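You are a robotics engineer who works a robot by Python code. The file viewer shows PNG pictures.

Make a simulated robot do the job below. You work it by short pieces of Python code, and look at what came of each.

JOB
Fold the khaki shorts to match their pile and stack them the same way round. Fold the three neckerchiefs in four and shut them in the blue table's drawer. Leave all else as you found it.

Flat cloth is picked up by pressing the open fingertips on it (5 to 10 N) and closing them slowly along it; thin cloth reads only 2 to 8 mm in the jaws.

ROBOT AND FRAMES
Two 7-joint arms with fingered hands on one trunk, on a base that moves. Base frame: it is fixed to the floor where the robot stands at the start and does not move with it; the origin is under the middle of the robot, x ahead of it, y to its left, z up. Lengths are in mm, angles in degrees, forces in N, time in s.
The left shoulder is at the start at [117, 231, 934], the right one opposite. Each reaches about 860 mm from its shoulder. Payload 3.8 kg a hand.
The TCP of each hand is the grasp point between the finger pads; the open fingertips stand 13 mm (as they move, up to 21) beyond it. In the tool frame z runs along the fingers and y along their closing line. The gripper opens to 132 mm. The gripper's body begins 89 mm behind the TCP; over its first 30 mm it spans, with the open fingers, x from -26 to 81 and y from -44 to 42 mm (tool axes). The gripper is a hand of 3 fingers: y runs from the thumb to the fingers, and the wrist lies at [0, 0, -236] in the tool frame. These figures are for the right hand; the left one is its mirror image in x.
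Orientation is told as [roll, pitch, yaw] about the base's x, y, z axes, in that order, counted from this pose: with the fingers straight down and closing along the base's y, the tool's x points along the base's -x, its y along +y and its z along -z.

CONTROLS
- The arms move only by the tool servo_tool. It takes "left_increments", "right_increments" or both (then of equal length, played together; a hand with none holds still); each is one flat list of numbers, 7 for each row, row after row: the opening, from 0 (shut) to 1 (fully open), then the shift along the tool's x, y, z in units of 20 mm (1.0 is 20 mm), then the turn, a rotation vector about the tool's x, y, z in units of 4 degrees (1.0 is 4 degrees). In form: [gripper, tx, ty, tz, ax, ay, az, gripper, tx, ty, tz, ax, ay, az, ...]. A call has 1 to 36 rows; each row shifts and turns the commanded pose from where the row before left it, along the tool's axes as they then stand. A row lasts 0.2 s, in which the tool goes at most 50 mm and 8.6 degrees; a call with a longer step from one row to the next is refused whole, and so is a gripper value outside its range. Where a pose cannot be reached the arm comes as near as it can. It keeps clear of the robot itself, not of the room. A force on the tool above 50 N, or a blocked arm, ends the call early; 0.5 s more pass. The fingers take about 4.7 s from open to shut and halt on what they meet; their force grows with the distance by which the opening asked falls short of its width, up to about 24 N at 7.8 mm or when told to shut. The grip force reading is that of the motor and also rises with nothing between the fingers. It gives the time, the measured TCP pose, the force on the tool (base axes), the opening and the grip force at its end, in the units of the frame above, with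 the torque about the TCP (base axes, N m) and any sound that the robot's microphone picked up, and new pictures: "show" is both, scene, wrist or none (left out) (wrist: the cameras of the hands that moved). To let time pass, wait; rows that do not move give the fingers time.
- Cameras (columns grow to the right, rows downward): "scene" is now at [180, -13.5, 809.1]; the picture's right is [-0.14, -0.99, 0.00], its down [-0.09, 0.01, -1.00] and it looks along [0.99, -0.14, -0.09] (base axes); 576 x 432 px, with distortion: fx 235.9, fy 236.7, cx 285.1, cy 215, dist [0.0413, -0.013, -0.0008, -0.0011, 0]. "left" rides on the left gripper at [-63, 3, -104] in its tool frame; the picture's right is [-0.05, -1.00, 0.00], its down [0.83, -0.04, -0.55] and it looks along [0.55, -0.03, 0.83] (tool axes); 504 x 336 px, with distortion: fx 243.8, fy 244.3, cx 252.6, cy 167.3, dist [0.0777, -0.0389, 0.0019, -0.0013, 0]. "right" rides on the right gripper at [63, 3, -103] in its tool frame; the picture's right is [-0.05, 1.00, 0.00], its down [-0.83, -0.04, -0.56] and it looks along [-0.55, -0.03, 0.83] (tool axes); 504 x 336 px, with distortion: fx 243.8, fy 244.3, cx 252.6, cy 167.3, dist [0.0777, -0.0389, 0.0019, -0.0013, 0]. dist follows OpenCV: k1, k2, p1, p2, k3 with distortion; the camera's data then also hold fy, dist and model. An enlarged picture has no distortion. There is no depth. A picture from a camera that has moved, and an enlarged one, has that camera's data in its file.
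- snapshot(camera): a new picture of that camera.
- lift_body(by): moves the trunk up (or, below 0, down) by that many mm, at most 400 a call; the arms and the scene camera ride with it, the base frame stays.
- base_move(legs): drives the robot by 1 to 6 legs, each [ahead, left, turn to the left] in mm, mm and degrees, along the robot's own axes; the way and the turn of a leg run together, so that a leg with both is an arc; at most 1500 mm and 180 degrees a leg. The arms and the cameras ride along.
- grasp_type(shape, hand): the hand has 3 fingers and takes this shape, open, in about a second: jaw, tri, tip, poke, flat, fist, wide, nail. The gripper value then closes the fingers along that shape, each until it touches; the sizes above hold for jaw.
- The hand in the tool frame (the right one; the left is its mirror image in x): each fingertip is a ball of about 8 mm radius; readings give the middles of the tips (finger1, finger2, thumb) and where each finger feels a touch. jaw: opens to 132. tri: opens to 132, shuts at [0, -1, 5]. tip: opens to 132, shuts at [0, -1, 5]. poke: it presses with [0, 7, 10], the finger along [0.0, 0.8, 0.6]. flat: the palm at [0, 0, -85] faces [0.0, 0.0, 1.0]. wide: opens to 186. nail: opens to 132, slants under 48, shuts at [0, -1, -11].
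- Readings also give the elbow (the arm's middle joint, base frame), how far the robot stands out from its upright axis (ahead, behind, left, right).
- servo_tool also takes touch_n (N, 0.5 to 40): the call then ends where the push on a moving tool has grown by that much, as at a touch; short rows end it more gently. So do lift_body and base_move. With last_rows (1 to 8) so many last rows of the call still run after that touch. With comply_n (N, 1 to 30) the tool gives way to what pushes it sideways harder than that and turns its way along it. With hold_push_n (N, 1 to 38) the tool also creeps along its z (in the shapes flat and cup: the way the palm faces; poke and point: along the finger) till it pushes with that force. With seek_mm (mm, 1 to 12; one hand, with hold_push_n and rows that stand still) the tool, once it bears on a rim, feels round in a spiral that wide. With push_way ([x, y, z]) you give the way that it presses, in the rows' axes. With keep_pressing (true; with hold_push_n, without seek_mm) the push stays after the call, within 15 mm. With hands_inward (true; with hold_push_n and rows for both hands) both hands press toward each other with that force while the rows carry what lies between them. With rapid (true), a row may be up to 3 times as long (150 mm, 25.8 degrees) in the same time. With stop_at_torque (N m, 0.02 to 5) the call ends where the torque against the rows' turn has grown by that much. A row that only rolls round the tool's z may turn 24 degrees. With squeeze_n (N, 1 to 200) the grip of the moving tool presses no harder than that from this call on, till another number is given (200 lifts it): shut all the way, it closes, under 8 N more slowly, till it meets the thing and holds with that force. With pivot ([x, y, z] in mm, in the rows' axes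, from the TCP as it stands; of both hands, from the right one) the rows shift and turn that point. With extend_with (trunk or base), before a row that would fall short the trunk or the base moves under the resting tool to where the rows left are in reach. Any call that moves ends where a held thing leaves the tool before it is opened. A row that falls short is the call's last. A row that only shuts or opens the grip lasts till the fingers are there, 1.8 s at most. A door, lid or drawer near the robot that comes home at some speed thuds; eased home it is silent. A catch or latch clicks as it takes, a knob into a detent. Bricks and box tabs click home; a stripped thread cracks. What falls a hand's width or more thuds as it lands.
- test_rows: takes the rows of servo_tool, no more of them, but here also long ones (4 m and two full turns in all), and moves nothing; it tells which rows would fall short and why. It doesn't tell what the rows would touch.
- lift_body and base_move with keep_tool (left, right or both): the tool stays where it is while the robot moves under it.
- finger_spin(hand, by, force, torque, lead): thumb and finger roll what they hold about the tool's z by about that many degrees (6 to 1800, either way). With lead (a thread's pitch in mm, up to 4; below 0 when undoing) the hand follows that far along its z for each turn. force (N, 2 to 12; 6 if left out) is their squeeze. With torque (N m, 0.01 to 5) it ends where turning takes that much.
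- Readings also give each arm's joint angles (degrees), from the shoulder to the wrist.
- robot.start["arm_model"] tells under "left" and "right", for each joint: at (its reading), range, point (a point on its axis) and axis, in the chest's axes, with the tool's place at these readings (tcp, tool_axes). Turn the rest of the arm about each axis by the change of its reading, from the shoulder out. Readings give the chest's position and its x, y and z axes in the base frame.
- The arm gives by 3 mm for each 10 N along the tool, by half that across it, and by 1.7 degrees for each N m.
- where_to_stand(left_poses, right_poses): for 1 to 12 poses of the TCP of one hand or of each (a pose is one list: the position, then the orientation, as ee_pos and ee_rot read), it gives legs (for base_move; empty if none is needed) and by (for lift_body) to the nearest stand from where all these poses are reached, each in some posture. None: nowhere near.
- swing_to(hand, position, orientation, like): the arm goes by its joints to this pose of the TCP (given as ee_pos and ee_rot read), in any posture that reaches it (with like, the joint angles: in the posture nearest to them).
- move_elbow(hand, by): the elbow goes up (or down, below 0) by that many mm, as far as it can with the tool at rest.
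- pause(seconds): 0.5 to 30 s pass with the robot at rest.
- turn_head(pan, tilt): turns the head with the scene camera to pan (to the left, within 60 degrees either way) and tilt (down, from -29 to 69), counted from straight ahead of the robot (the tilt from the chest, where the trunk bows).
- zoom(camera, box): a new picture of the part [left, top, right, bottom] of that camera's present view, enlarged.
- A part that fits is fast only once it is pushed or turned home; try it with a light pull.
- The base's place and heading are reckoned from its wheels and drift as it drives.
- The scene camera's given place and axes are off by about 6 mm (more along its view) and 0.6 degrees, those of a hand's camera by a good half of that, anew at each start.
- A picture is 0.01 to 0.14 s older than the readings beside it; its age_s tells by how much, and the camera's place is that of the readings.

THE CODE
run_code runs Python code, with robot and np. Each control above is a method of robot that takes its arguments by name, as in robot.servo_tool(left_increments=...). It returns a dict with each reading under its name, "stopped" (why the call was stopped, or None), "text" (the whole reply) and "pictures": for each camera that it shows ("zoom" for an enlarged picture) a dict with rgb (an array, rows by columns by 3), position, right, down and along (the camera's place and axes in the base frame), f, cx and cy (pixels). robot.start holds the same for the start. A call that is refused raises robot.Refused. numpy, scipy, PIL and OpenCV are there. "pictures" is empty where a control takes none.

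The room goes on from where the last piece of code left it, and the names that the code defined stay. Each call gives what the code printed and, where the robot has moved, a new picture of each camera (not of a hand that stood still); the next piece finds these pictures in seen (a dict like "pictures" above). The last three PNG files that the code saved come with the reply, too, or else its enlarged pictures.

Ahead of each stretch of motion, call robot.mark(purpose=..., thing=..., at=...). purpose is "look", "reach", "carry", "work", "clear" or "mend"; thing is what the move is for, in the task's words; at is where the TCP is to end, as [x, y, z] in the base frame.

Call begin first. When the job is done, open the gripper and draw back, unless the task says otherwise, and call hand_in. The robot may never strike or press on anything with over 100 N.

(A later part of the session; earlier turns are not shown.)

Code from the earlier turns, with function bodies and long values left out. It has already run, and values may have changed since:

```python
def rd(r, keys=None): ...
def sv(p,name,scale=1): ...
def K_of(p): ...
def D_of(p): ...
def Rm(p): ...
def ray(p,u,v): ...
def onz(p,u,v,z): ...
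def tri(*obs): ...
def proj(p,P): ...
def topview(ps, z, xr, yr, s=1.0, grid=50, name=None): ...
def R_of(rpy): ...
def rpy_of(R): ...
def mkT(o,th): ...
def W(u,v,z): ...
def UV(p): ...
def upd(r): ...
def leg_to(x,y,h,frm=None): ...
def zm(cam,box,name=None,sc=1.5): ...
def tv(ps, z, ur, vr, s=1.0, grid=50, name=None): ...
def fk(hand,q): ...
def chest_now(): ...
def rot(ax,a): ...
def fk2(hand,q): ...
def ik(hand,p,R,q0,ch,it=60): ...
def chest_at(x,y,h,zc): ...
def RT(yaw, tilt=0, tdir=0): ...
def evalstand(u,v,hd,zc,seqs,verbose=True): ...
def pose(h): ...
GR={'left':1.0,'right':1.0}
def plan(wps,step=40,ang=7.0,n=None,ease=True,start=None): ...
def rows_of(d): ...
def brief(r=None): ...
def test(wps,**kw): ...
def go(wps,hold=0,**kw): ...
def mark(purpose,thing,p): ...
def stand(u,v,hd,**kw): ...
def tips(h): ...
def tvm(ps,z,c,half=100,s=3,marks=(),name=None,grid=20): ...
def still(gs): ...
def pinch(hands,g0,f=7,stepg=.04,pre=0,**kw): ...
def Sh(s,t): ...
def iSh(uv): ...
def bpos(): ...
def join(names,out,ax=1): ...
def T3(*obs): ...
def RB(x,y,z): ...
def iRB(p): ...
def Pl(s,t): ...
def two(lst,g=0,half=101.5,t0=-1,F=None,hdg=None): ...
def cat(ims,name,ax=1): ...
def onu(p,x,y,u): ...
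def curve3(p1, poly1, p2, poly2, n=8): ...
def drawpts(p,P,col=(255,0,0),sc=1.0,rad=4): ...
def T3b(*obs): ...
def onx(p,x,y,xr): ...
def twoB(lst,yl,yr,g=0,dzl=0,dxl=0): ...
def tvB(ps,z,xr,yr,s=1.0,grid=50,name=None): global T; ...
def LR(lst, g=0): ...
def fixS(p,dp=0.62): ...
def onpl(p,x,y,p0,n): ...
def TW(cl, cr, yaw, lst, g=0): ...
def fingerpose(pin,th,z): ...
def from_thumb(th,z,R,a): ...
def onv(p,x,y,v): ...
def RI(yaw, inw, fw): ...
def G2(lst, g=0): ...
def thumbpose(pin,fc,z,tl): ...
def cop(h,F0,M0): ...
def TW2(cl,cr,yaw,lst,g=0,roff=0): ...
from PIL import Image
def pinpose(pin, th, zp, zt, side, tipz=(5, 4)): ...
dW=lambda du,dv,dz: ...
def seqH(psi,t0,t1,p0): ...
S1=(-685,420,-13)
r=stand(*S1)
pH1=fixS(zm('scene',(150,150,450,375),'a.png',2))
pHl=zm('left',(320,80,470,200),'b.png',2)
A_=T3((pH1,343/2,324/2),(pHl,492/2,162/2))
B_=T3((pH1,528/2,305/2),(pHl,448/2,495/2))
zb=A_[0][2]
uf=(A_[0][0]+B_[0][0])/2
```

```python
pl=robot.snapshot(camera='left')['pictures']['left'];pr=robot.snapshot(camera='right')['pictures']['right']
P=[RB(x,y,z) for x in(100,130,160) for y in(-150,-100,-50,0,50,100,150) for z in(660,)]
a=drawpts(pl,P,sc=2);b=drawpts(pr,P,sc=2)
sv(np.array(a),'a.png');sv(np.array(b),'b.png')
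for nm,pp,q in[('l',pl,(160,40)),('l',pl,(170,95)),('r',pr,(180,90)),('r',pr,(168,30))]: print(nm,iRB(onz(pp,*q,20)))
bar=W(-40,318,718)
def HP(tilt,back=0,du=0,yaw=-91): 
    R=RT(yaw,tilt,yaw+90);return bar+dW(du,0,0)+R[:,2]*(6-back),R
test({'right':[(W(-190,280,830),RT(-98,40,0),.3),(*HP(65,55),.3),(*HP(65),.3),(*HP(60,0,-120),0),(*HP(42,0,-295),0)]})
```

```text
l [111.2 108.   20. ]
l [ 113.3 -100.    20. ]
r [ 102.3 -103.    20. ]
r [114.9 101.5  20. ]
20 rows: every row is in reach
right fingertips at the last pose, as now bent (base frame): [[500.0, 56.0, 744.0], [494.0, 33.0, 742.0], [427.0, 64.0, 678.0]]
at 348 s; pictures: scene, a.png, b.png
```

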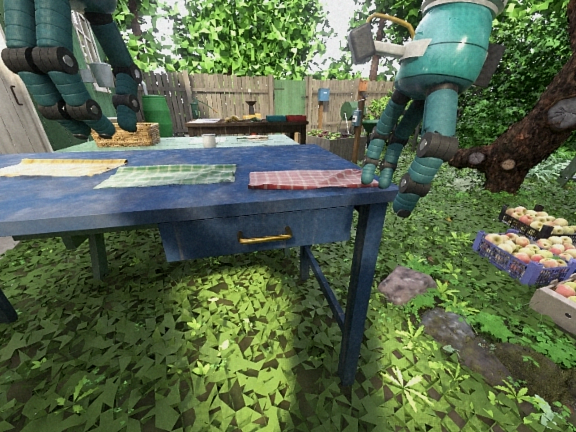

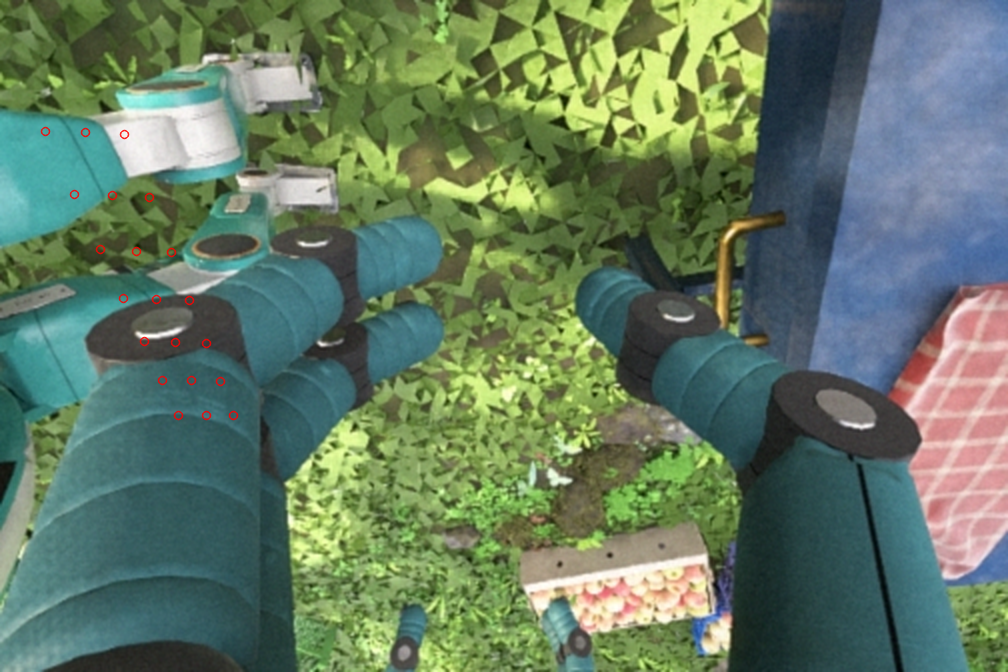

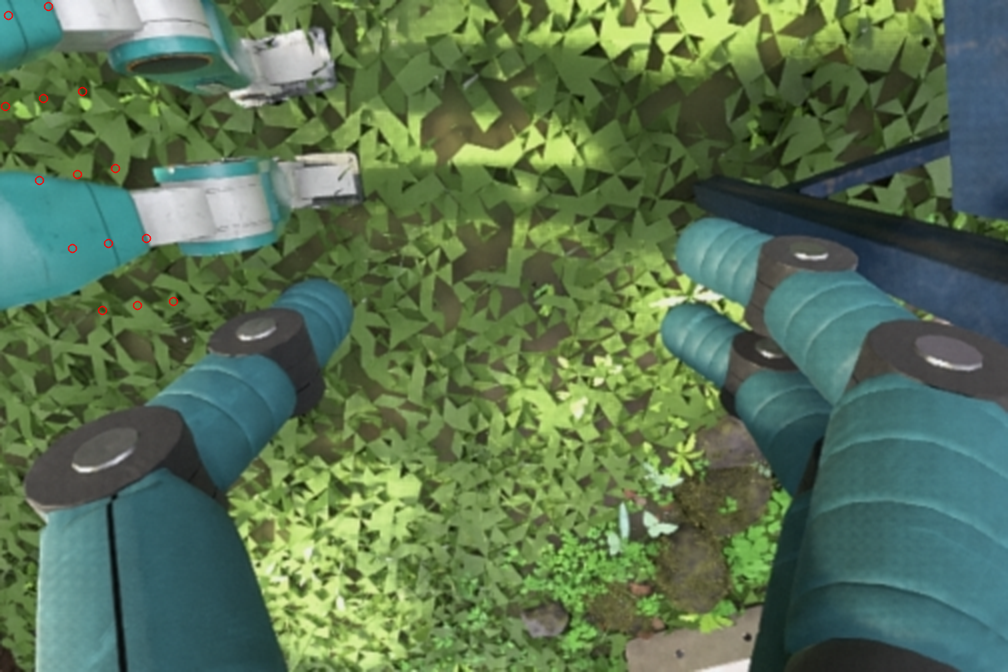

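```python
for a_,b_ in[((245,210),(250,225)),((140,215),(172,285))]:
    x,e=tri((pr,a_[0]/2,a_[1]/2),(pl,b_[0]/2,b_[1]/2));print(iRB(x),e)
x,e=tri((pr,168/2,65/2),(pl,178/2,178/2));print('left knee inner',iRB(x),e)
mark('reach',"blue table's drawer",HP(65)[0])
r=go({'right':[(W(-190,280,820),RT(-98,42,0),.3),(*HP(65,50),.3)]},hold=1,show='wrist')
pr=zm('right',(60,0,500,293),'a.png',2)
pl=zm('left',(290,60,470,240),'b.png',2)
print([UV(t) for t in tips('right')])
```

```text
[ -13.2 -113.8  211.9] [14.8, 14.8]
[ 10.8 -91.4 472.3] [1.9, 1.9]
left knee inner [ 69.2  50.5 446. ] [13.1, 13.1]
t 351.3 stopped None
  l uvz [-196.9  501.1  975.2] rpyT [-0.4  0.4 75.7] F [-0.3, 0.0, -0.5] open 31.7 ff 0.0 q [110, 72, -72, 113, -77, 91, 65]
  r uvz [-79.8 318.6 738.6] rpyT [ 65.1  -0.2 -91.1] F [2.1, 1.1, 0.6] open 38.6 ff 0.1 q [80, 27, -88, 88, -10, -66, 102]
   right joints allow a turn about the tool's z of [140.0, -330.0]
[array([-63.9, 330.2, 760. ]), array([-64.2, 306.6, 761.6]), array([-87.9, 319.2, 710.7])]
at 351 s; pictures: scene, right, a.png, b.png
```

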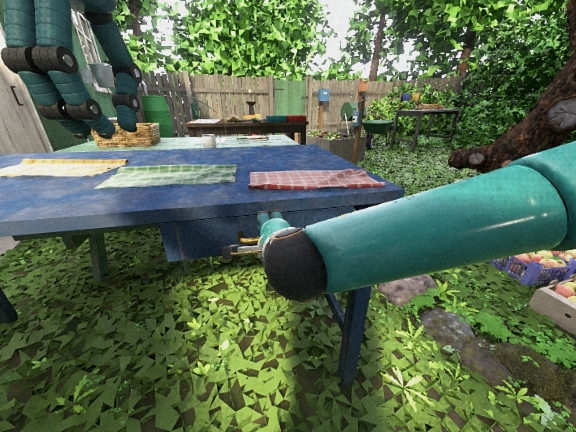

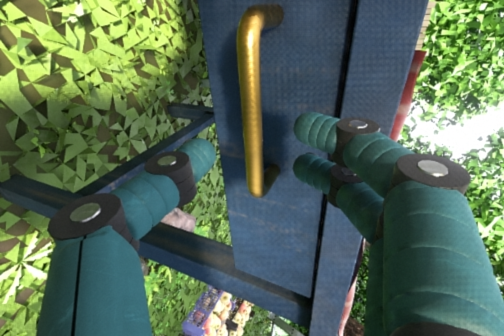

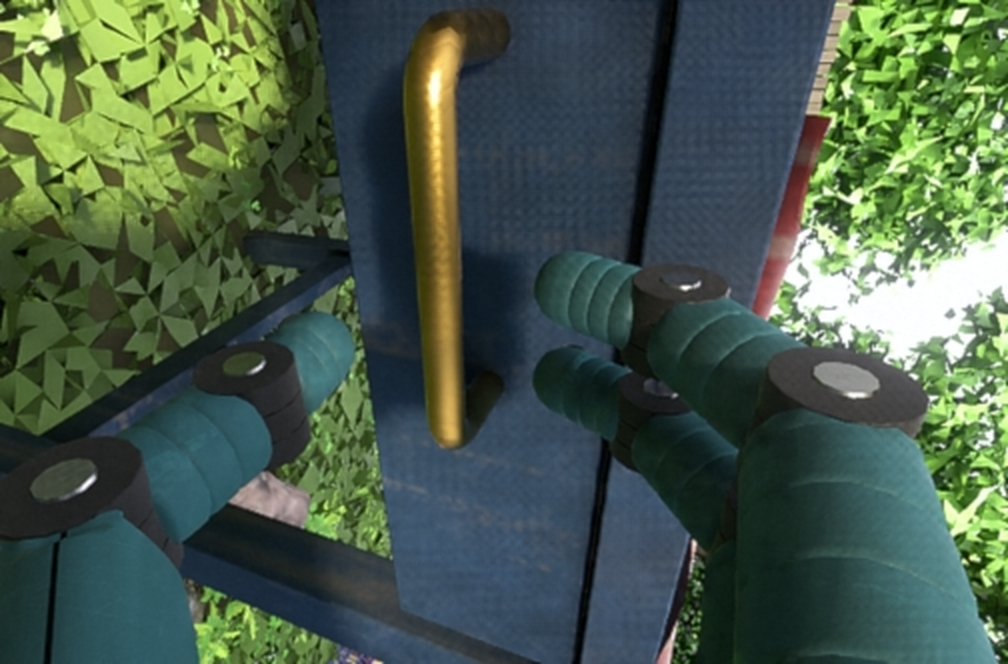

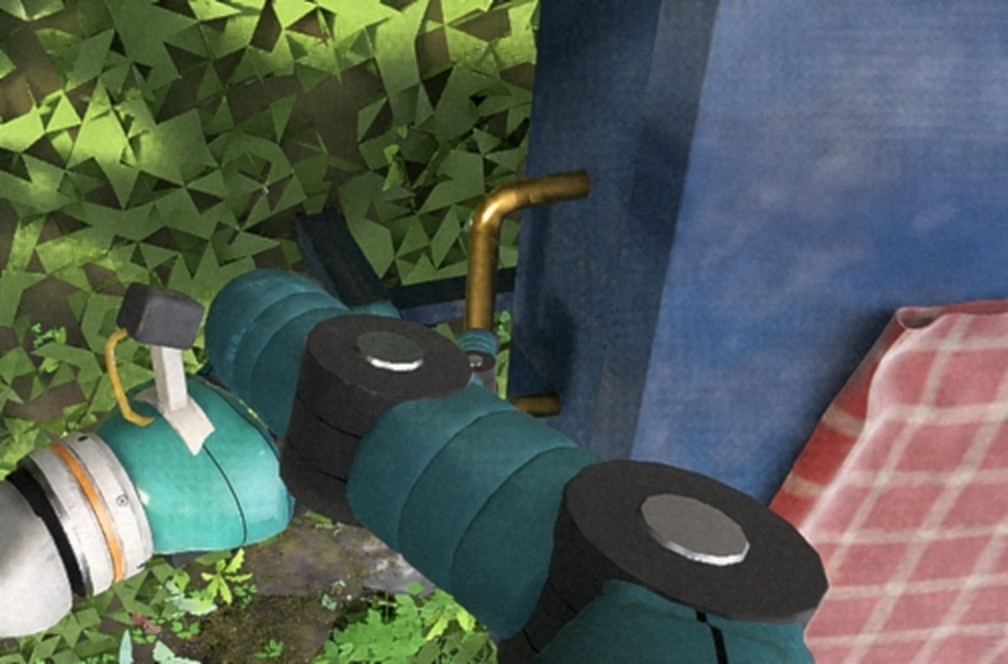

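```python
print(T3((pr,497/2,32/2),(pl,586/2,183/2)),T3((pr,491/2,384/2),(pl,557/2,404/2)),T3((pr,437/2,45/2),(pl,492/2,208/2)))
for u_ in(-36,-40,-44): print(onu(pr,432/2,120/2,u_),onu(pr,443/2,380/2,u_),onu(pl,482/2,260/2,u_))
```

```text
(array([2.000e-01, 3.784e+02, 7.189e+02]), [6.2, 6.2]) (array([ -5.5, 265.3, 720.2]), [6.9, 6.9]) (array([-38.3, 377.2, 719.5]), [4.4, 4.4])
[-36.  357.4 718.5] [-36.  278.4 716.8] [-36.  348.4 702.3]
[-40.  358.2 720.5] [-40.  281.5 718.8] [-40.  354.2 712.4]
[-44.  359.  722.5] [-44.  284.6 720.8] [-44.  360.  722.6]
at 351 s; pictures: none, as the robot has not moved
```

```python
bar=W(-41,319,720)
r=go({'right':[(*HP(65,0),.3)]},n=4)
r=upd(robot.servo_tool(right_increments=still([0,0])));GR['right']=0;brief(r)
print([UV(t) for t in tips('right')])
pr=zm('right',(100,30,420,243),'a.png',2)
```

```text
t 352.5 stopped None
  l uvz [-196.9  501.   975. ] rpyT [-0.4  0.4 75.7] F [-0.2, 0.0, -0.5] open 31.7 ff 0.1 q [110, 72, -72, 113, -77, 91, 65]
  r uvz [-35.6 319.3 716.3] rpyT [ 65.1  -0.1 -91.2] F [2.3, 1.0, 0.3] open 38.6 ff 0.0 q [80, 21, -88, 72, -10, -56, 104]
   right joints allow a turn about the tool's z of [140.0, -330.0]
t 354.6 stopped None
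  l uvz [-196.5  500.9  974.9] rpyT [-0.4  0.4 75.7] F [-0.1, 0.0, -0.6] open 31.7 ff 0.0 q [110, 72, -72, 113, -77, 91, 65]
  r uvz [-35.6 319.  714.5] rpyT [ 65.   -0.1 -91.2] F [2.9, 1.3, -5.3] open 0.0 ff 24.6 q [80, 21, -88, 72, -10, -56, 104]
   left_mean force [-0.19, -0.03, -0.57]
   right_mean force [2.26, 1.02, -0.12]
   right_touch [None, None, [0.0, 0.1, -1.9]]
   right joints allow a turn about the tool's z of [140.0, -330.0]
[array([-31.2, 331.5, 715.5]), array([-32.1, 307.4, 716.2]), array([-33.9, 318.8, 712.1])]
at 355 s; pictures: scene, right, a.png
```

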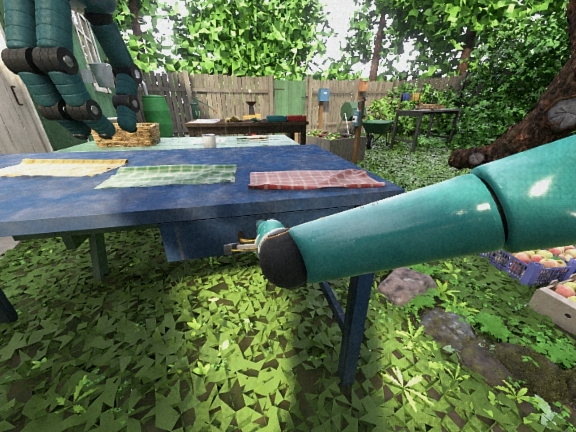

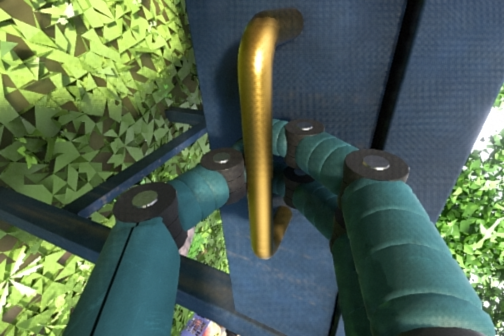

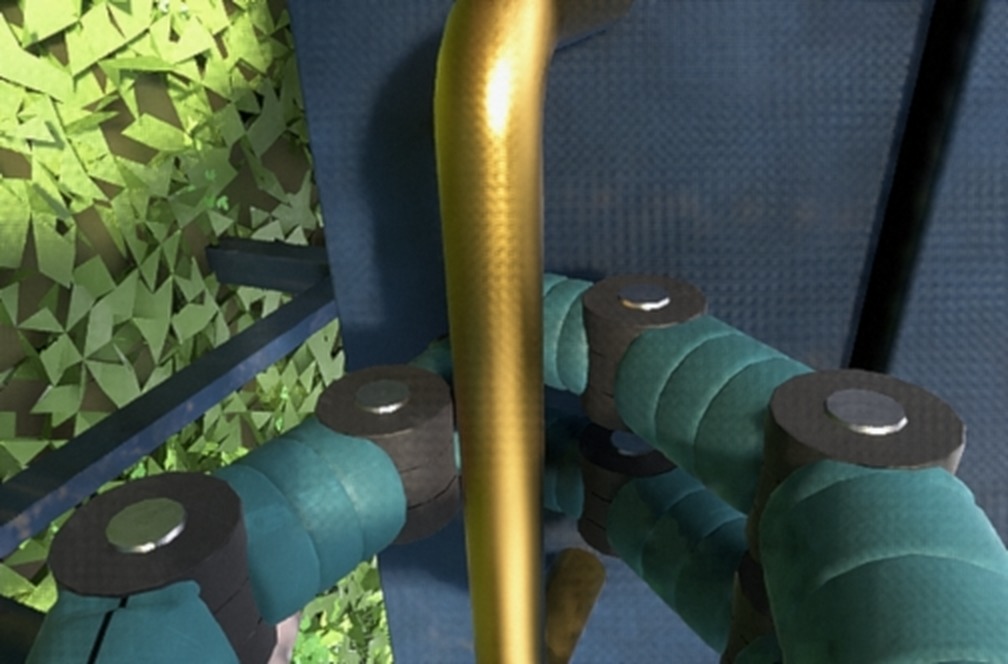

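```python
p0,R0=pose('right');pShut=p0.copy()
mark('work',"blue table's drawer",p0+dW(-290,2,0))
r=go({'right':[(p0+dW(-24,0,0.5),R0,0)]},n=4,ease=False,touch_n=38,comply_n=8)
if not r['stopped']:
    p1,R1=pose('right')
    r=go({'right':[(p0+dW(-200,1.5,1),RT(-91,50,-1),0)]},n=11,comply_n=8,show='wrist')
pl=robot.snapshot(camera='left')['pictures']['left'];sv(pl,'a.png',2)
ps=robot.snapshot(camera='scene')['pictures']['scene'];sv(ps,'b.png',2)
```

```text
t 356.0 stopped None
  l uvz [-195.9  501.1  974.6] rpyT [-0.3  0.4 75.7] F [0.0, 0.0, -0.4] open 31.7 ff 0.1 q [110, 72, -72, 113, -77, 91, 65]
  r uvz [-56.6 319.3 714.7] rpyT [ 65.1  -0.2 -91.1] F [10.0, 1.3, -3.8] open 0.0 ff 24.0 q [79, 23, -88, 78, -12, -60, 104]
   right_touch [None, None, [-0.4, -1.2, -3.4]]
   right joints allow a turn about the tool's z of [140.0, -330.0]
t 358.7 stopped None
  l uvz [-195.9  501.3  974.4] rpyT [-0.3  0.4 75.7] F [-0.1, 0.0, -0.4] open 31.7 ff 0.1 q [110, 72, -72, 113, -77, 91, 65]
  r uvz [-234.8  322.5  712.8] rpyT [ 51.6   0.3 -92. ] F [10.4, 3.6, -5.0] open 0.0 ff 23.8 q [69, 32, -87, 114, -6, -85, 96]
   right_touch [None, None, [-0.6, -0.6, -3.3]]
   right joints allow a turn about the tool's z of [150.0, -340.0]
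at 359 s; pictures: scene, right, a.png, b.png
```

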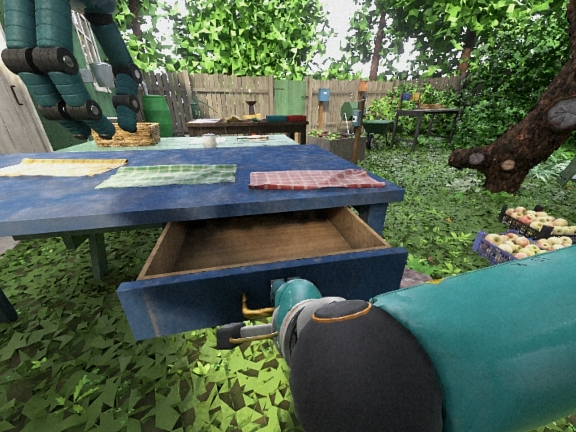

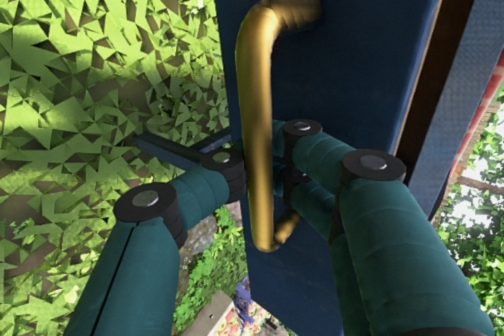

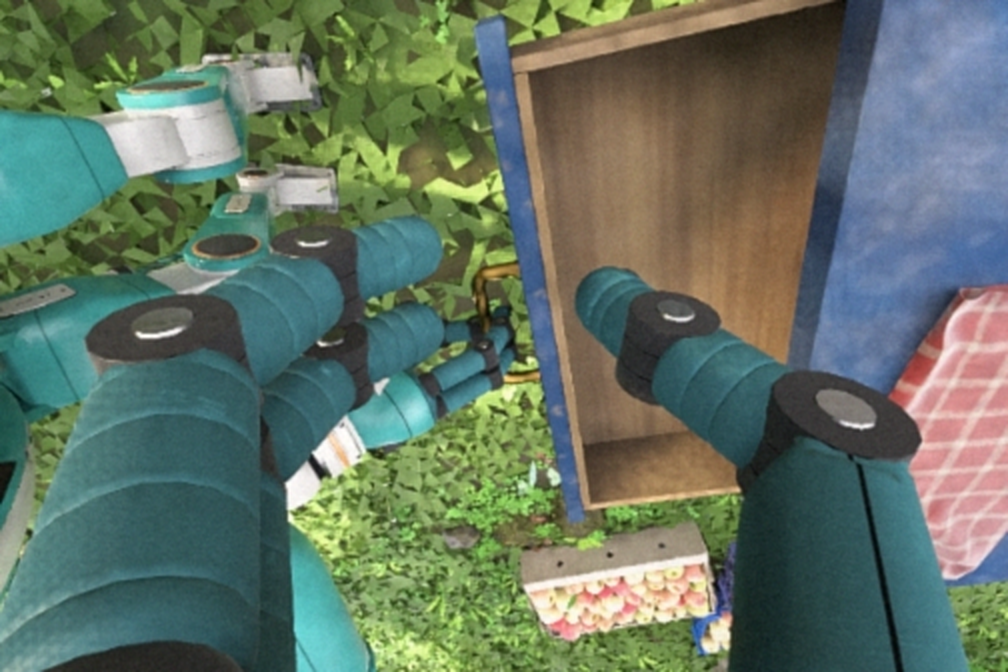

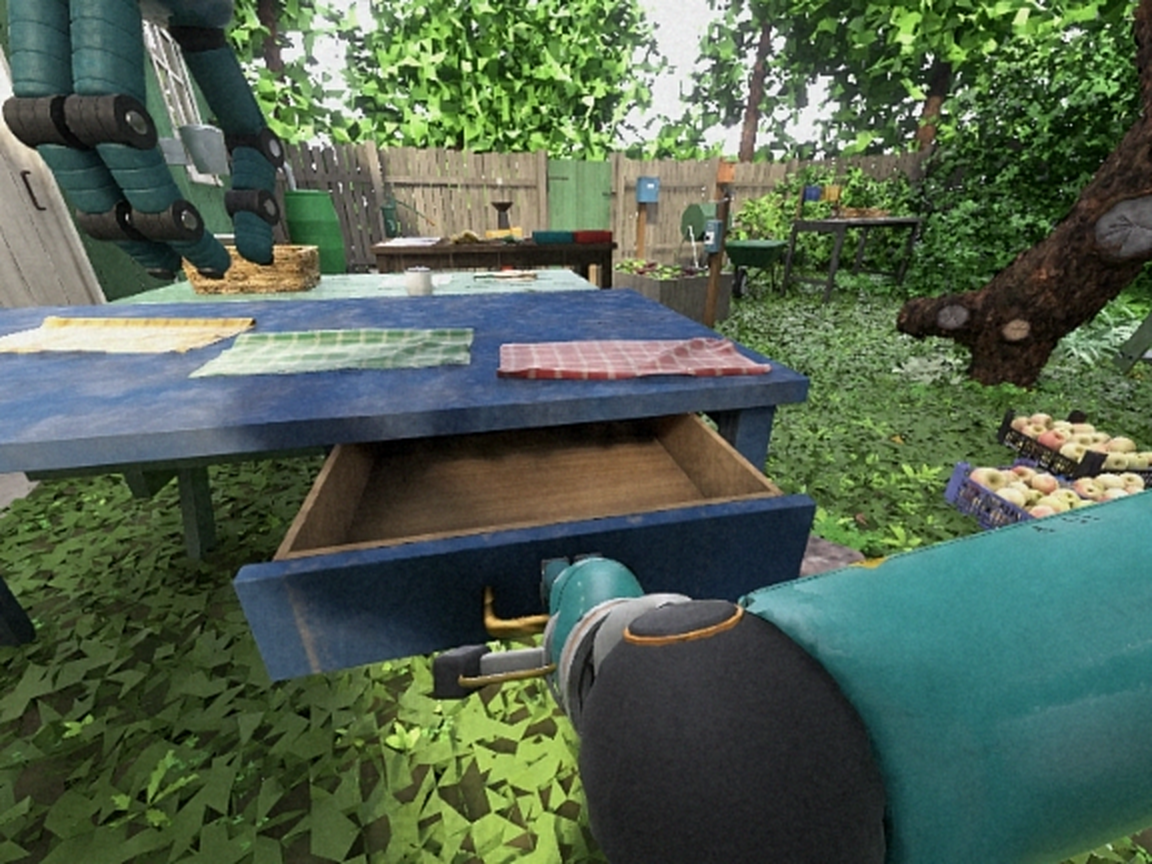

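```python
pD=fixS(zm('scene',(110,180,420,300),'a.png',2),0.3)
pDl=zm('left',(220,0,470,280),'b.png',2)
im=np.array(Image.open('a.png')).astype(float);Image.fromarray((255*(im/255)**0.55).astype(np.uint8)).save('a.png')
print(pD['rgb'].shape,pDl['rgb'].shape)
```

```text
(435, 576, 3) (332, 504, 3)
at 359 s; pictures: b.png, a.png
```

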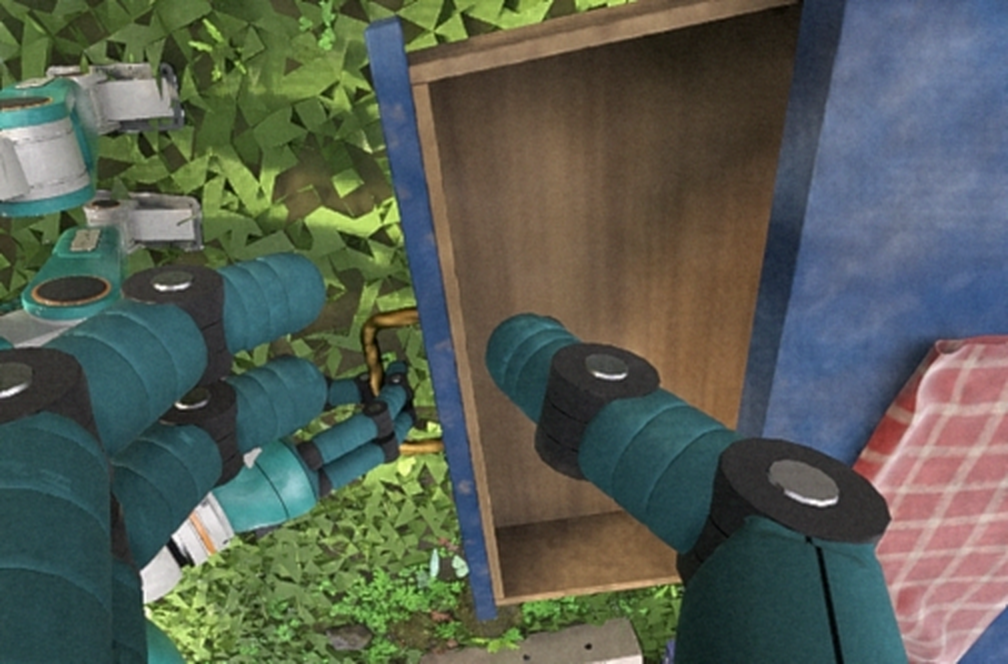

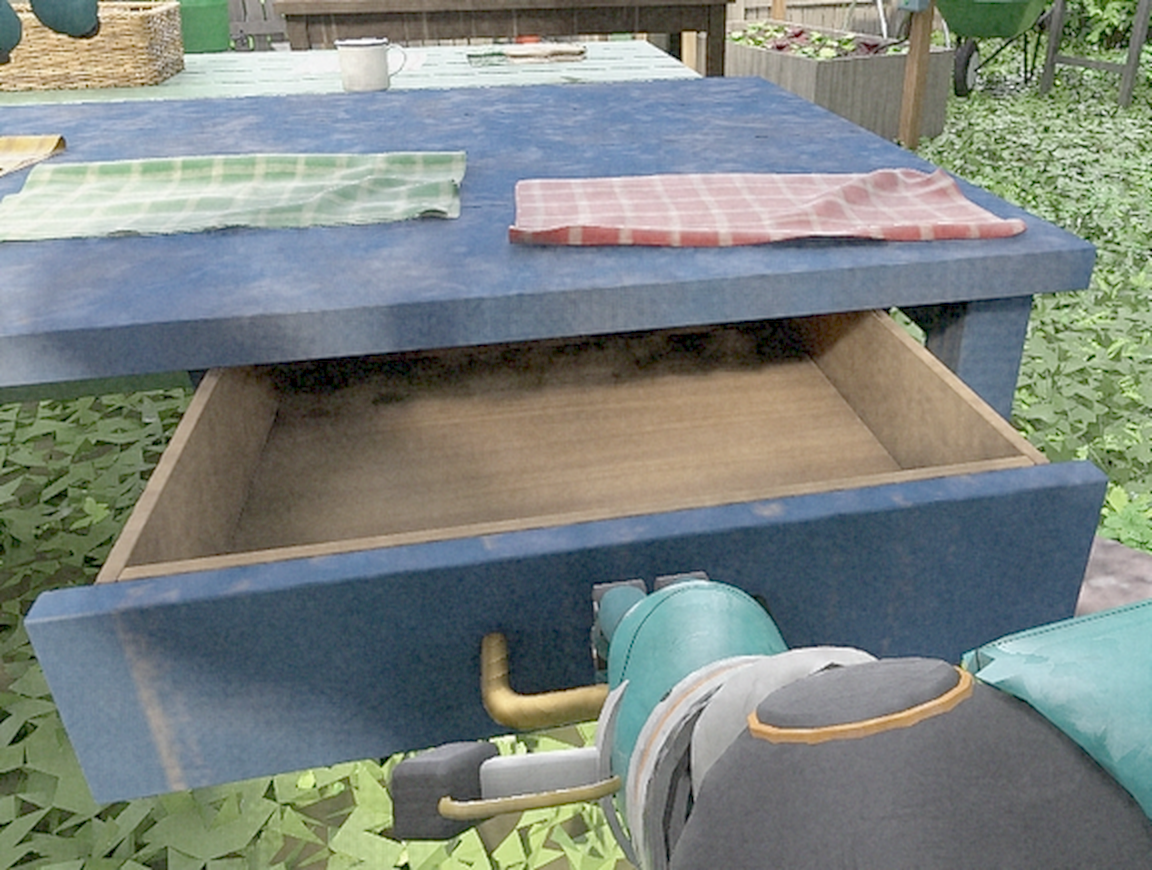

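```python
print('inner front-left top',T3((pD,122/2,580/2),(pDl,428/2,84/2)))
print('inner front-right top',T3((pD,1034/2,463/2),(pDl,504/2,598/2)))
print('front panel top L outer',T3((pD,26/2,617/2),(pDl,366/2,30/2)),'R',T3((pD,1106/2,482/2),(pDl,477/2,617/2)))
for z_ in(752,757):
    print(z_,[UV(onz(pDl,x/2,y/2,z_)) for x,y in[(428,84),(790,5),(504,598),(675,580)]])
vr=UV(onz(pDl,504/2,598/2,755))[1]
print('floor right edge',onv(pDl,497/2,527/2,vr),onv(pDl,618/2,511/2,vr))
for z_ in(670,680):
    print(z_,[UV(onz(pD,x/2,y/2,z_)) for x,y in[(232,545),(278,410),(900,468),(808,355)]])
```

```text
inner front-left top (array([-173.3,  520.1,  751.4]), [5.3, 5.3])
inner front-right top (array([-179.2,  118.5,  752.2]), [0.9, 0.9])
front panel top L outer (array([-196.5,  546.4,  757.7]), [7.6, 7.6]) R (array([-205.5,  100.9,  755.6]), [1.2, 1.2])
752 [array([-175.8,  525. ,  752. ]), array([ -6.5, 524. , 752. ]), array([-179.4,  119.7,  752. ]), array([-34.7, 114.4, 752. ])]
757 [array([-175.9,  525.6,  757. ]), array([ -9.2, 524.7, 757. ]), array([-179.4,  126.6,  757. ]), array([-37. , 121.3, 757. ])]
floor right edge [-174.2  123.8  674. ] [-59.1 123.8 675.4]
670 [array([-39.9, 512.6, 670. ]), array([118. , 508.8, 670. ]), array([-53.4, 110.8, 670. ]), array([116.5, 103.2, 670. ])]
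680 [array([-54.2, 508.3, 680. ]), array([ 98.6, 504.6, 680. ]), array([-67.3, 119.3, 680. ]), array([ 97.2, 112. , 680. ])]
at 359 s; pictures: none, as the robot has not moved
```

```python
p1,R1=pose('right')
mark('work',"blue table's drawer",p1+dW(-62,1,0))
r=go({'right':[(p1+dW(-62,0.5,1.5),RT(-92,46,-2),0)]},n=8,ease=False,touch_n=12,comply_n=8)
print(UV(pose('right')[0])-UV(pShut))
pl=robot.snapshot(camera='left')['pictures']['left'];sv(pl,'a.png',2)
pD=fixS(zm('scene',(70,170,450,400),'b.png',2),0.3)
```

```text
t 361.6 stopped None
  l uvz [-196.   501.3  974.4] rpyT [-0.3  0.4 75.7] F [-0.1, -0.1, -0.5] open 31.7 ff 0.0 q [110, 72, -72, 113, -77, 91, 65]
  r uvz [-296.9  323.9  712. ] rpyT [ 47.2  -0.1 -92.5] F [9.9, 3.7, -6.5] open 0.0 ff 24.1 q [64, 32, -88, 123, -6, -94, 95]
   right_touch [None, None, [-0.1, -1.0, -2.6]]
   right joints allow a turn about the tool's z of [150.0, -350.0]
[-261.3    4.9   -2.5]
at 362 s; pictures: scene, right, a.png, b.png
```

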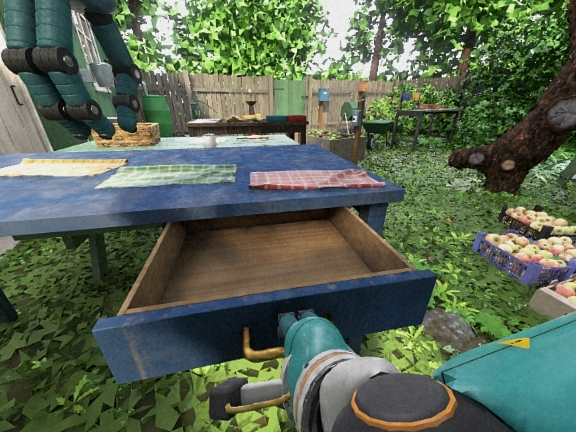

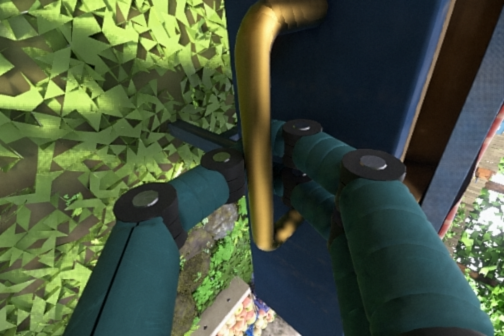

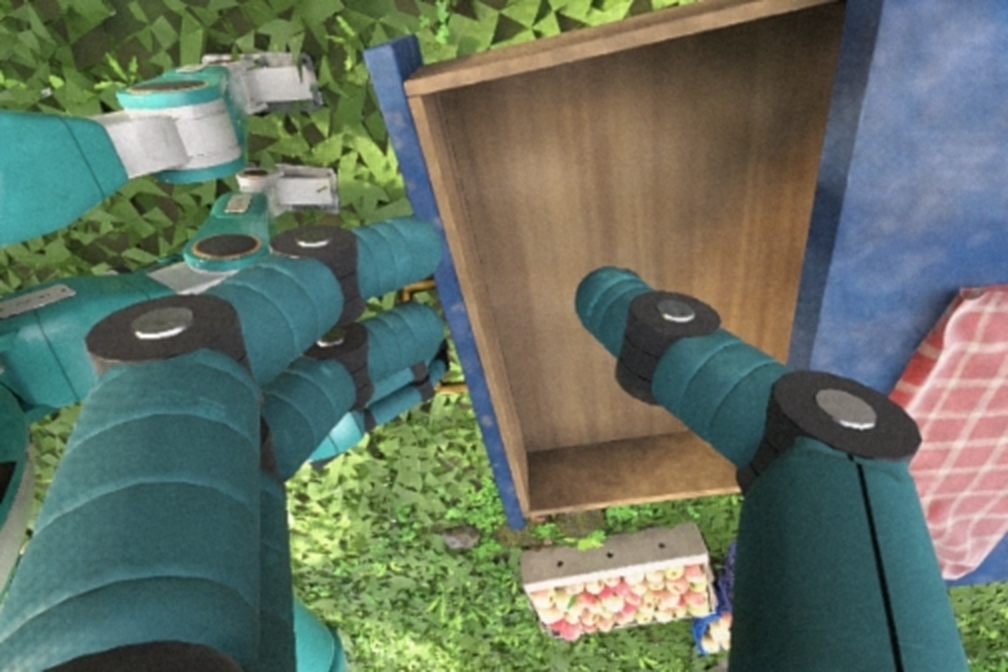

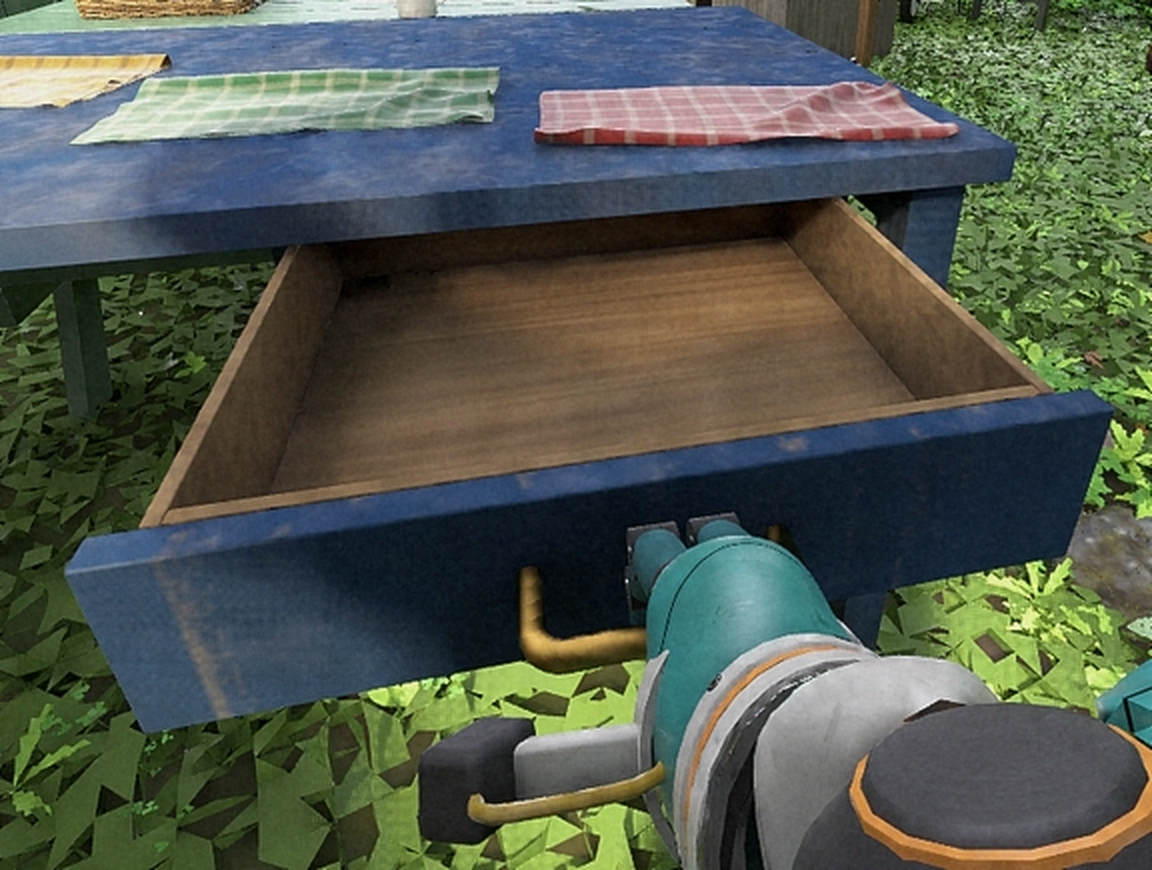

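```python
for z_ in(674,):
    print(z_,[UV(onz(pD,x/2,y/2,z_)) for x,y in[(272,492),(343,280),(915,400),(783,237)]])
print('top',[UV(onz(pD,x/2,y/2,752)) for x,y in[(163,523),(1036,391),(300,246),(832,199)]])
print('left cam top',[UV(onz(pl,x/2,y/2,752)) for x,y in[(432,92),(532,512),(735,492),(830,4)]],'floor',[UV(onz(pl,x/2,y/2,674)) for x,y in[(528,452),(690,432)]])
print('panel',[UV(onz(pl,x/2,y/2,760)) for x,y in[(365,50),(510,528)]])
```

```text
674 [array([-138. ,  513.5,  674. ]), array([110.5, 508.7, 674. ]), array([-147.8,  117.9,  674. ]), array([103.5, 105.9, 674. ])]
top [array([-234.1,  518.1,  752. ]), array([-241.2,  120.9,  752. ]), array([ 18.2, 512.3, 752. ]), array([ 11.3, 108.6, 752. ])]
left cam top [array([-233.2,  526.5,  752. ]), array([-241.5,  119. ,  752. ]), array([-34.7, 112.2, 752. ]), array([ -9.3, 523.7, 752. ])] floor [array([-241.4,  123.9,  674. ]), array([-54. , 120.6, 674. ])]
panel [array([-262.4,  554.2,  760. ]), array([-267.3,  108.4,  760. ])]
at 362 s; pictures: none, as the robot has not moved
```

```python
p1,R1=pose('right')
r=go({'right':[(p1+dW(-28,0.5,1.5),RT(-92,44,-2),0)]},n=4,ease=False,touch_n=12,comply_n=8)
print(UV(pose('right')[0])-UV(pShut));pOpen=pose('right')[0].copy()
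S2=(-488,285,-20)
evalstand(*S2,1117,{'left':[(W(150,178,816),RT(-5))],'right':[(W(45,185,816),RT(-5))]})
```

```text
t 363.5 stopped None
  l uvz [-196.   501.1  974.4] rpyT [-0.3  0.4 75.7] F [0.0, 0.0, -0.5] open 31.7 ff 0.0 q [110, 72, -72, 113, -77, 91, 65]
  r uvz [-324.9  324.9  711.8] rpyT [ 44.9   0.1 -92.9] F [9.8, 2.2, -8.8] open 0.0 ff 24.6 q [62, 32, -88, 126, -6, -97, 94]
   right_touch [None, None, [0.2, -1.3, -2.7]]
   right joints allow a turn about the tool's z of [150.0, -360.0]
[-289.3    5.9   -2.7]
  l rel [636. 118. 816.] ext 578 err 0.1 0.0 [102.  36. -78.  55. -90.  82. -34.] elb [ -20.  420. 1094.]
  r rel [535.  88. 816.] ext 567 err 0.0 0.0 [110.  16. -85.  60.  93. -79. -38.] elb [-178.   -7. 1106.]
at 363 s; pictures: scene, right
```

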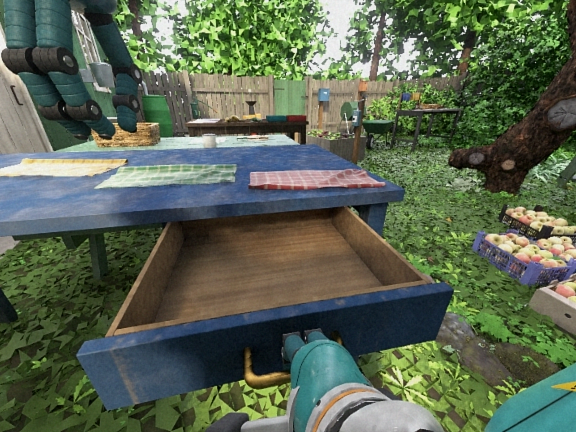

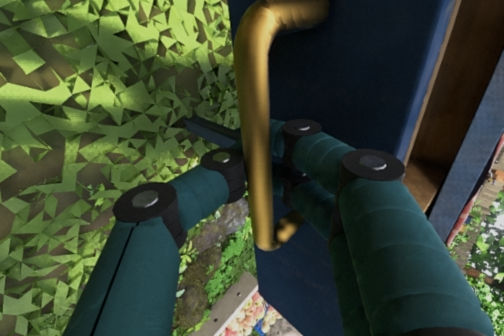

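```python
def relpose(st,u,v,z,yaw):
    # pose to take now so that it is (u,v,z,yaw) once the base stands at st
    a=np.radians(st[2]);d=np.array([u-st[0],v-st[1]]);x=d@[np.cos(a),np.sin(a)];y=d@[-np.sin(a),np.cos(a)]
    return RB(x,y,z),RT(yaw-st[2]+bpos()[2])
p1,R1=pose('right');pL,RL=pose('left')
tR=relpose(S2,50,185,915,-7);tL=relpose(S2,168,171,915,-7)
wp={'right':[(p1-R1[:,2]*26,RT(-92,40,-2),.24),(p1+dW(0,-5,110),RT(-75,20,0),.24),(tR[0]+dW(-50,-25,0),RT(-30),.24),(*tR,.24)],
    'left':[(pL+dW(5,0,0),RL,.24),(pL+dW(55,0,-5),RT(55),.24),(tL[0]+dW(-15,35,25),RT(20),.24),(*tL,.24)]}
test(wp)
```

```text
17 rows: every row is in reach
left fingertips at the last pose, as now bent (base frame): [[797.0, 61.0, 912.0], [774.0, 68.0, 911.0], [773.0, 16.0, 912.0]]
right fingertips at the last pose, as now bent (base frame): [[650.0, 78.0, 917.0], [673.0, 73.0, 917.0], [660.0, 71.0, 917.0]]
at 363 s; pictures: scene
```

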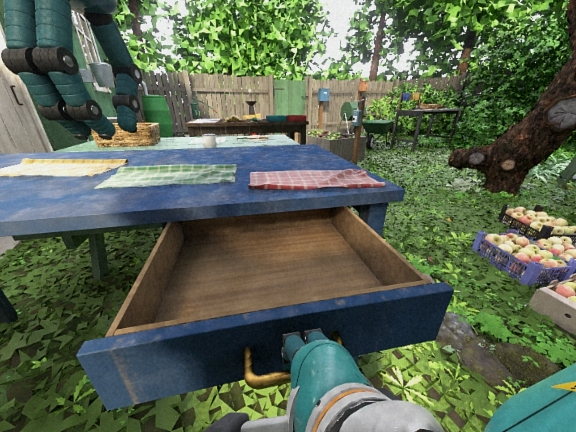

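```python
mark('clear',"blue table's drawer",tR[0])
r=upd(robot.servo_tool(right_increments=still([.24])));GR['right']=.24;brief(r)
r=go(wp)
if not r['stopped']:
    mark('reach','red neckerchief',W(50,185,915))
    r=stand(*S2);brief(r)
pl=robot.snapshot(camera='left')['pictures']['left'];pr=robot.snapshot(camera='right')['pictures']['right']
tv(pl,806,(-60,280),(-40,420),s=2,name='a.png',grid=50)
tv(pr,806,(-60,280),(-40,420),s=2,name='b.png',grid=50)
```

```text
t 366.2 stopped None
  l uvz [-197.1  500.9  975.1] rpyT [-0.4  0.4 75.7] F [0.1, 0.1, -0.3] open 31.7 ff 0.0 q [110, 72, -72, 113, -77, 91, 65]
  r uvz [-325.6  325.4  709.6] rpyT [ 44.9   0.1 -92.9] F [1.9, 0.9, -0.1] open 32.2 ff 0.1 q [62, 32, -88, 126, -6, -97, 94]
   left_mean force [0.16, 0.07, -0.28]
   right_mean force [1.76, 0.79, -0.53]
   right joints allow a turn about the tool's z of [150.0, -360.0]
t 370.7 stopped None
  l uvz [-16.7 387.  915.4] rpyT [-0.1  0.  -0.2] F [-0.1, -0.3, -0.6] open 30.9 ff 0.1 q [110, 34, -75, 46, -88, 91, -42]
  r uvz [-139.7  386.6  922.5] rpyT [0.2 0.  0.1] F [-0.1, -0.2, -0.4] open 32.0 ff 0.0 q [110, 17, -63, 61, 82, -98, -37]
   left joints allow a turn about the tool's z of [130.0, -210.0]
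   right joints allow a turn about the tool's z of [210.0, -130.0]
base [-481.1  280.2] -20.4 None
t 372.3 stopped None
  l uvz [175.6 164.6 913.6] rpyT [ 0.   0.3 -7.2] F [-0.1, -0.8, -0.5] open 30.9 ff 0.0 q [110, 34, -75, 45, -88, 92, -42]
  r uvz [ 53.7 179.2 920.9] rpyT [ 0.3  0.2 -7. ] F [0.0, -0.4, -0.4] open 32.0 ff 0.1 q [110, 17, -63, 61, 82, -98, -37]
at 372 s; pictures: scene, right, left, a.png, b.png
```

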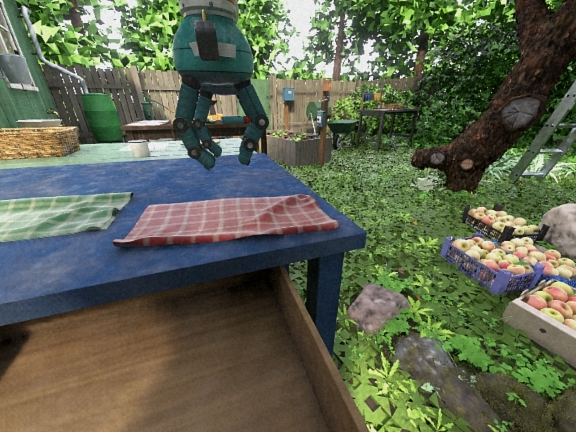

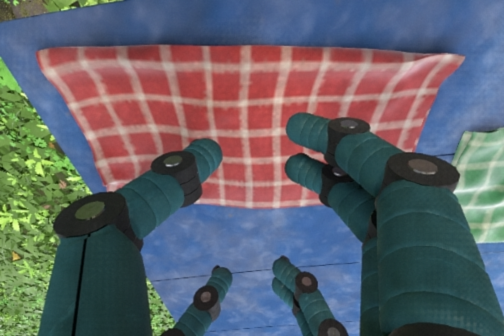

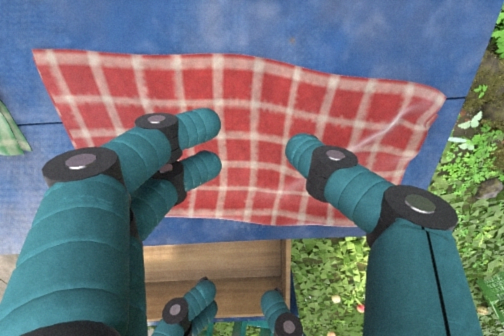

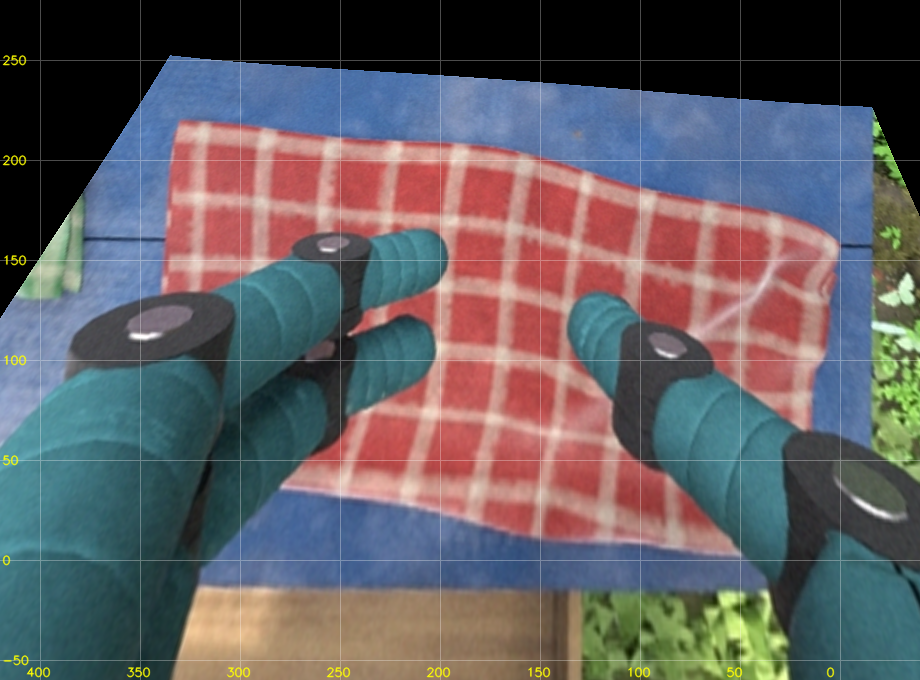

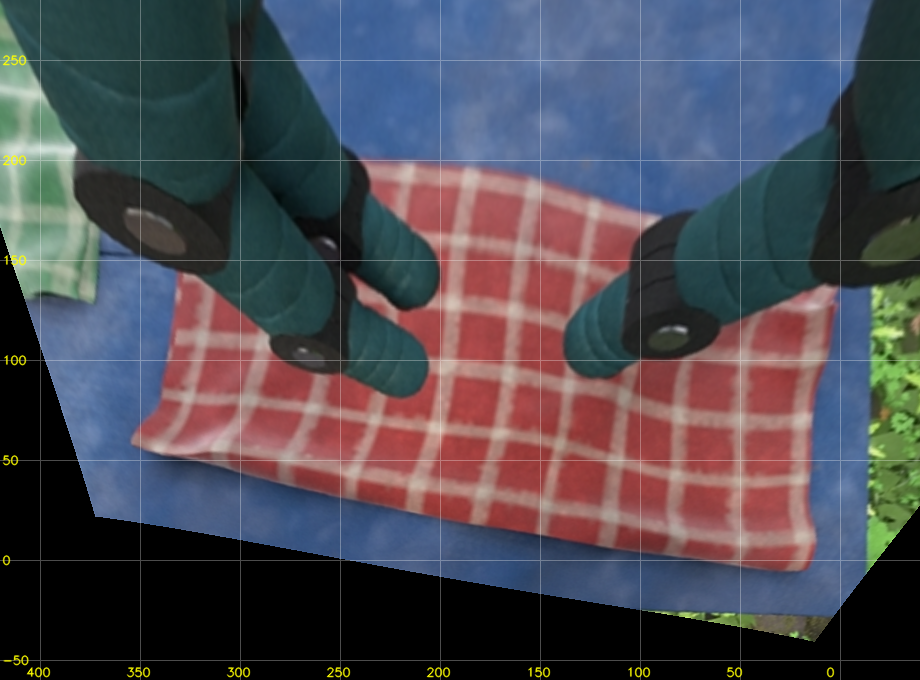

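```python
g0=.26
cL=(166,163.5);cR=(48,178)
mark('reach','red neckerchief',W(*cR,816))
r=go({'left':[(W(*cL,821),RT(-7),g0)],'right':[(W(*cR,821),RT(-7),g0)]},n=5)
r=upd(robot.servo_tool(left_increments=still([g0]*4),right_increments=still([g0]*4),hold_push_n=7));brief(r)
pl=zm('left',(60,20,440,273),'a.png',1.5);pr=zm('right',(60,20,440,273),'b.png',1.5)
```

```text
t 373.7 stopped None
  l uvz [163.7 164.2 822.1] rpyT [-0.1  0.  -7.2] F [-0.4, 0.0, -0.7] open 32.5 ff 0.0 q [103, 32, -77, 48, -90, 83, -40]
  r uvz [ 45.5 179.6 822.6] rpyT [-0.  -0.1 -7.1] F [-0.2, 0.0, -0.2] open 33.8 ff 0.0 q [101, 15, -66, 62, 76, -91, -37]
   left joints allow a turn about the tool's z of [130.0, -210.0]
   right joints allow a turn about the tool's z of [230.0, -130.0]
t 375.0 stopped None
  l uvz [163.8 164.9 816.8] rpyT [ 0.2 -0.2 -7.1] F [0.1, 1.0, 8.9] open 36.2 ff 0.1 q [102, 32, -77, 47, -91, 83, -40]
  r uvz [ 45.4 180.2 814.6] rpyT [ 0.3 -0.2 -7.1] F [0.2, -0.8, 8.2] open 34.7 ff 0.1 q [100, 15, -67, 61, 75, -90, -37]
   left_mean force [-0.25, 0.47, 3.98]
   right_mean force [0.25, -0.26, 3.1]
   left joints allow a turn about the tool's z of [130.0, -210.0]
   right joints allow a turn about the tool's z of [250.0, -130.0]
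at 375 s; pictures: scene, right, left, a.png, b.png
```

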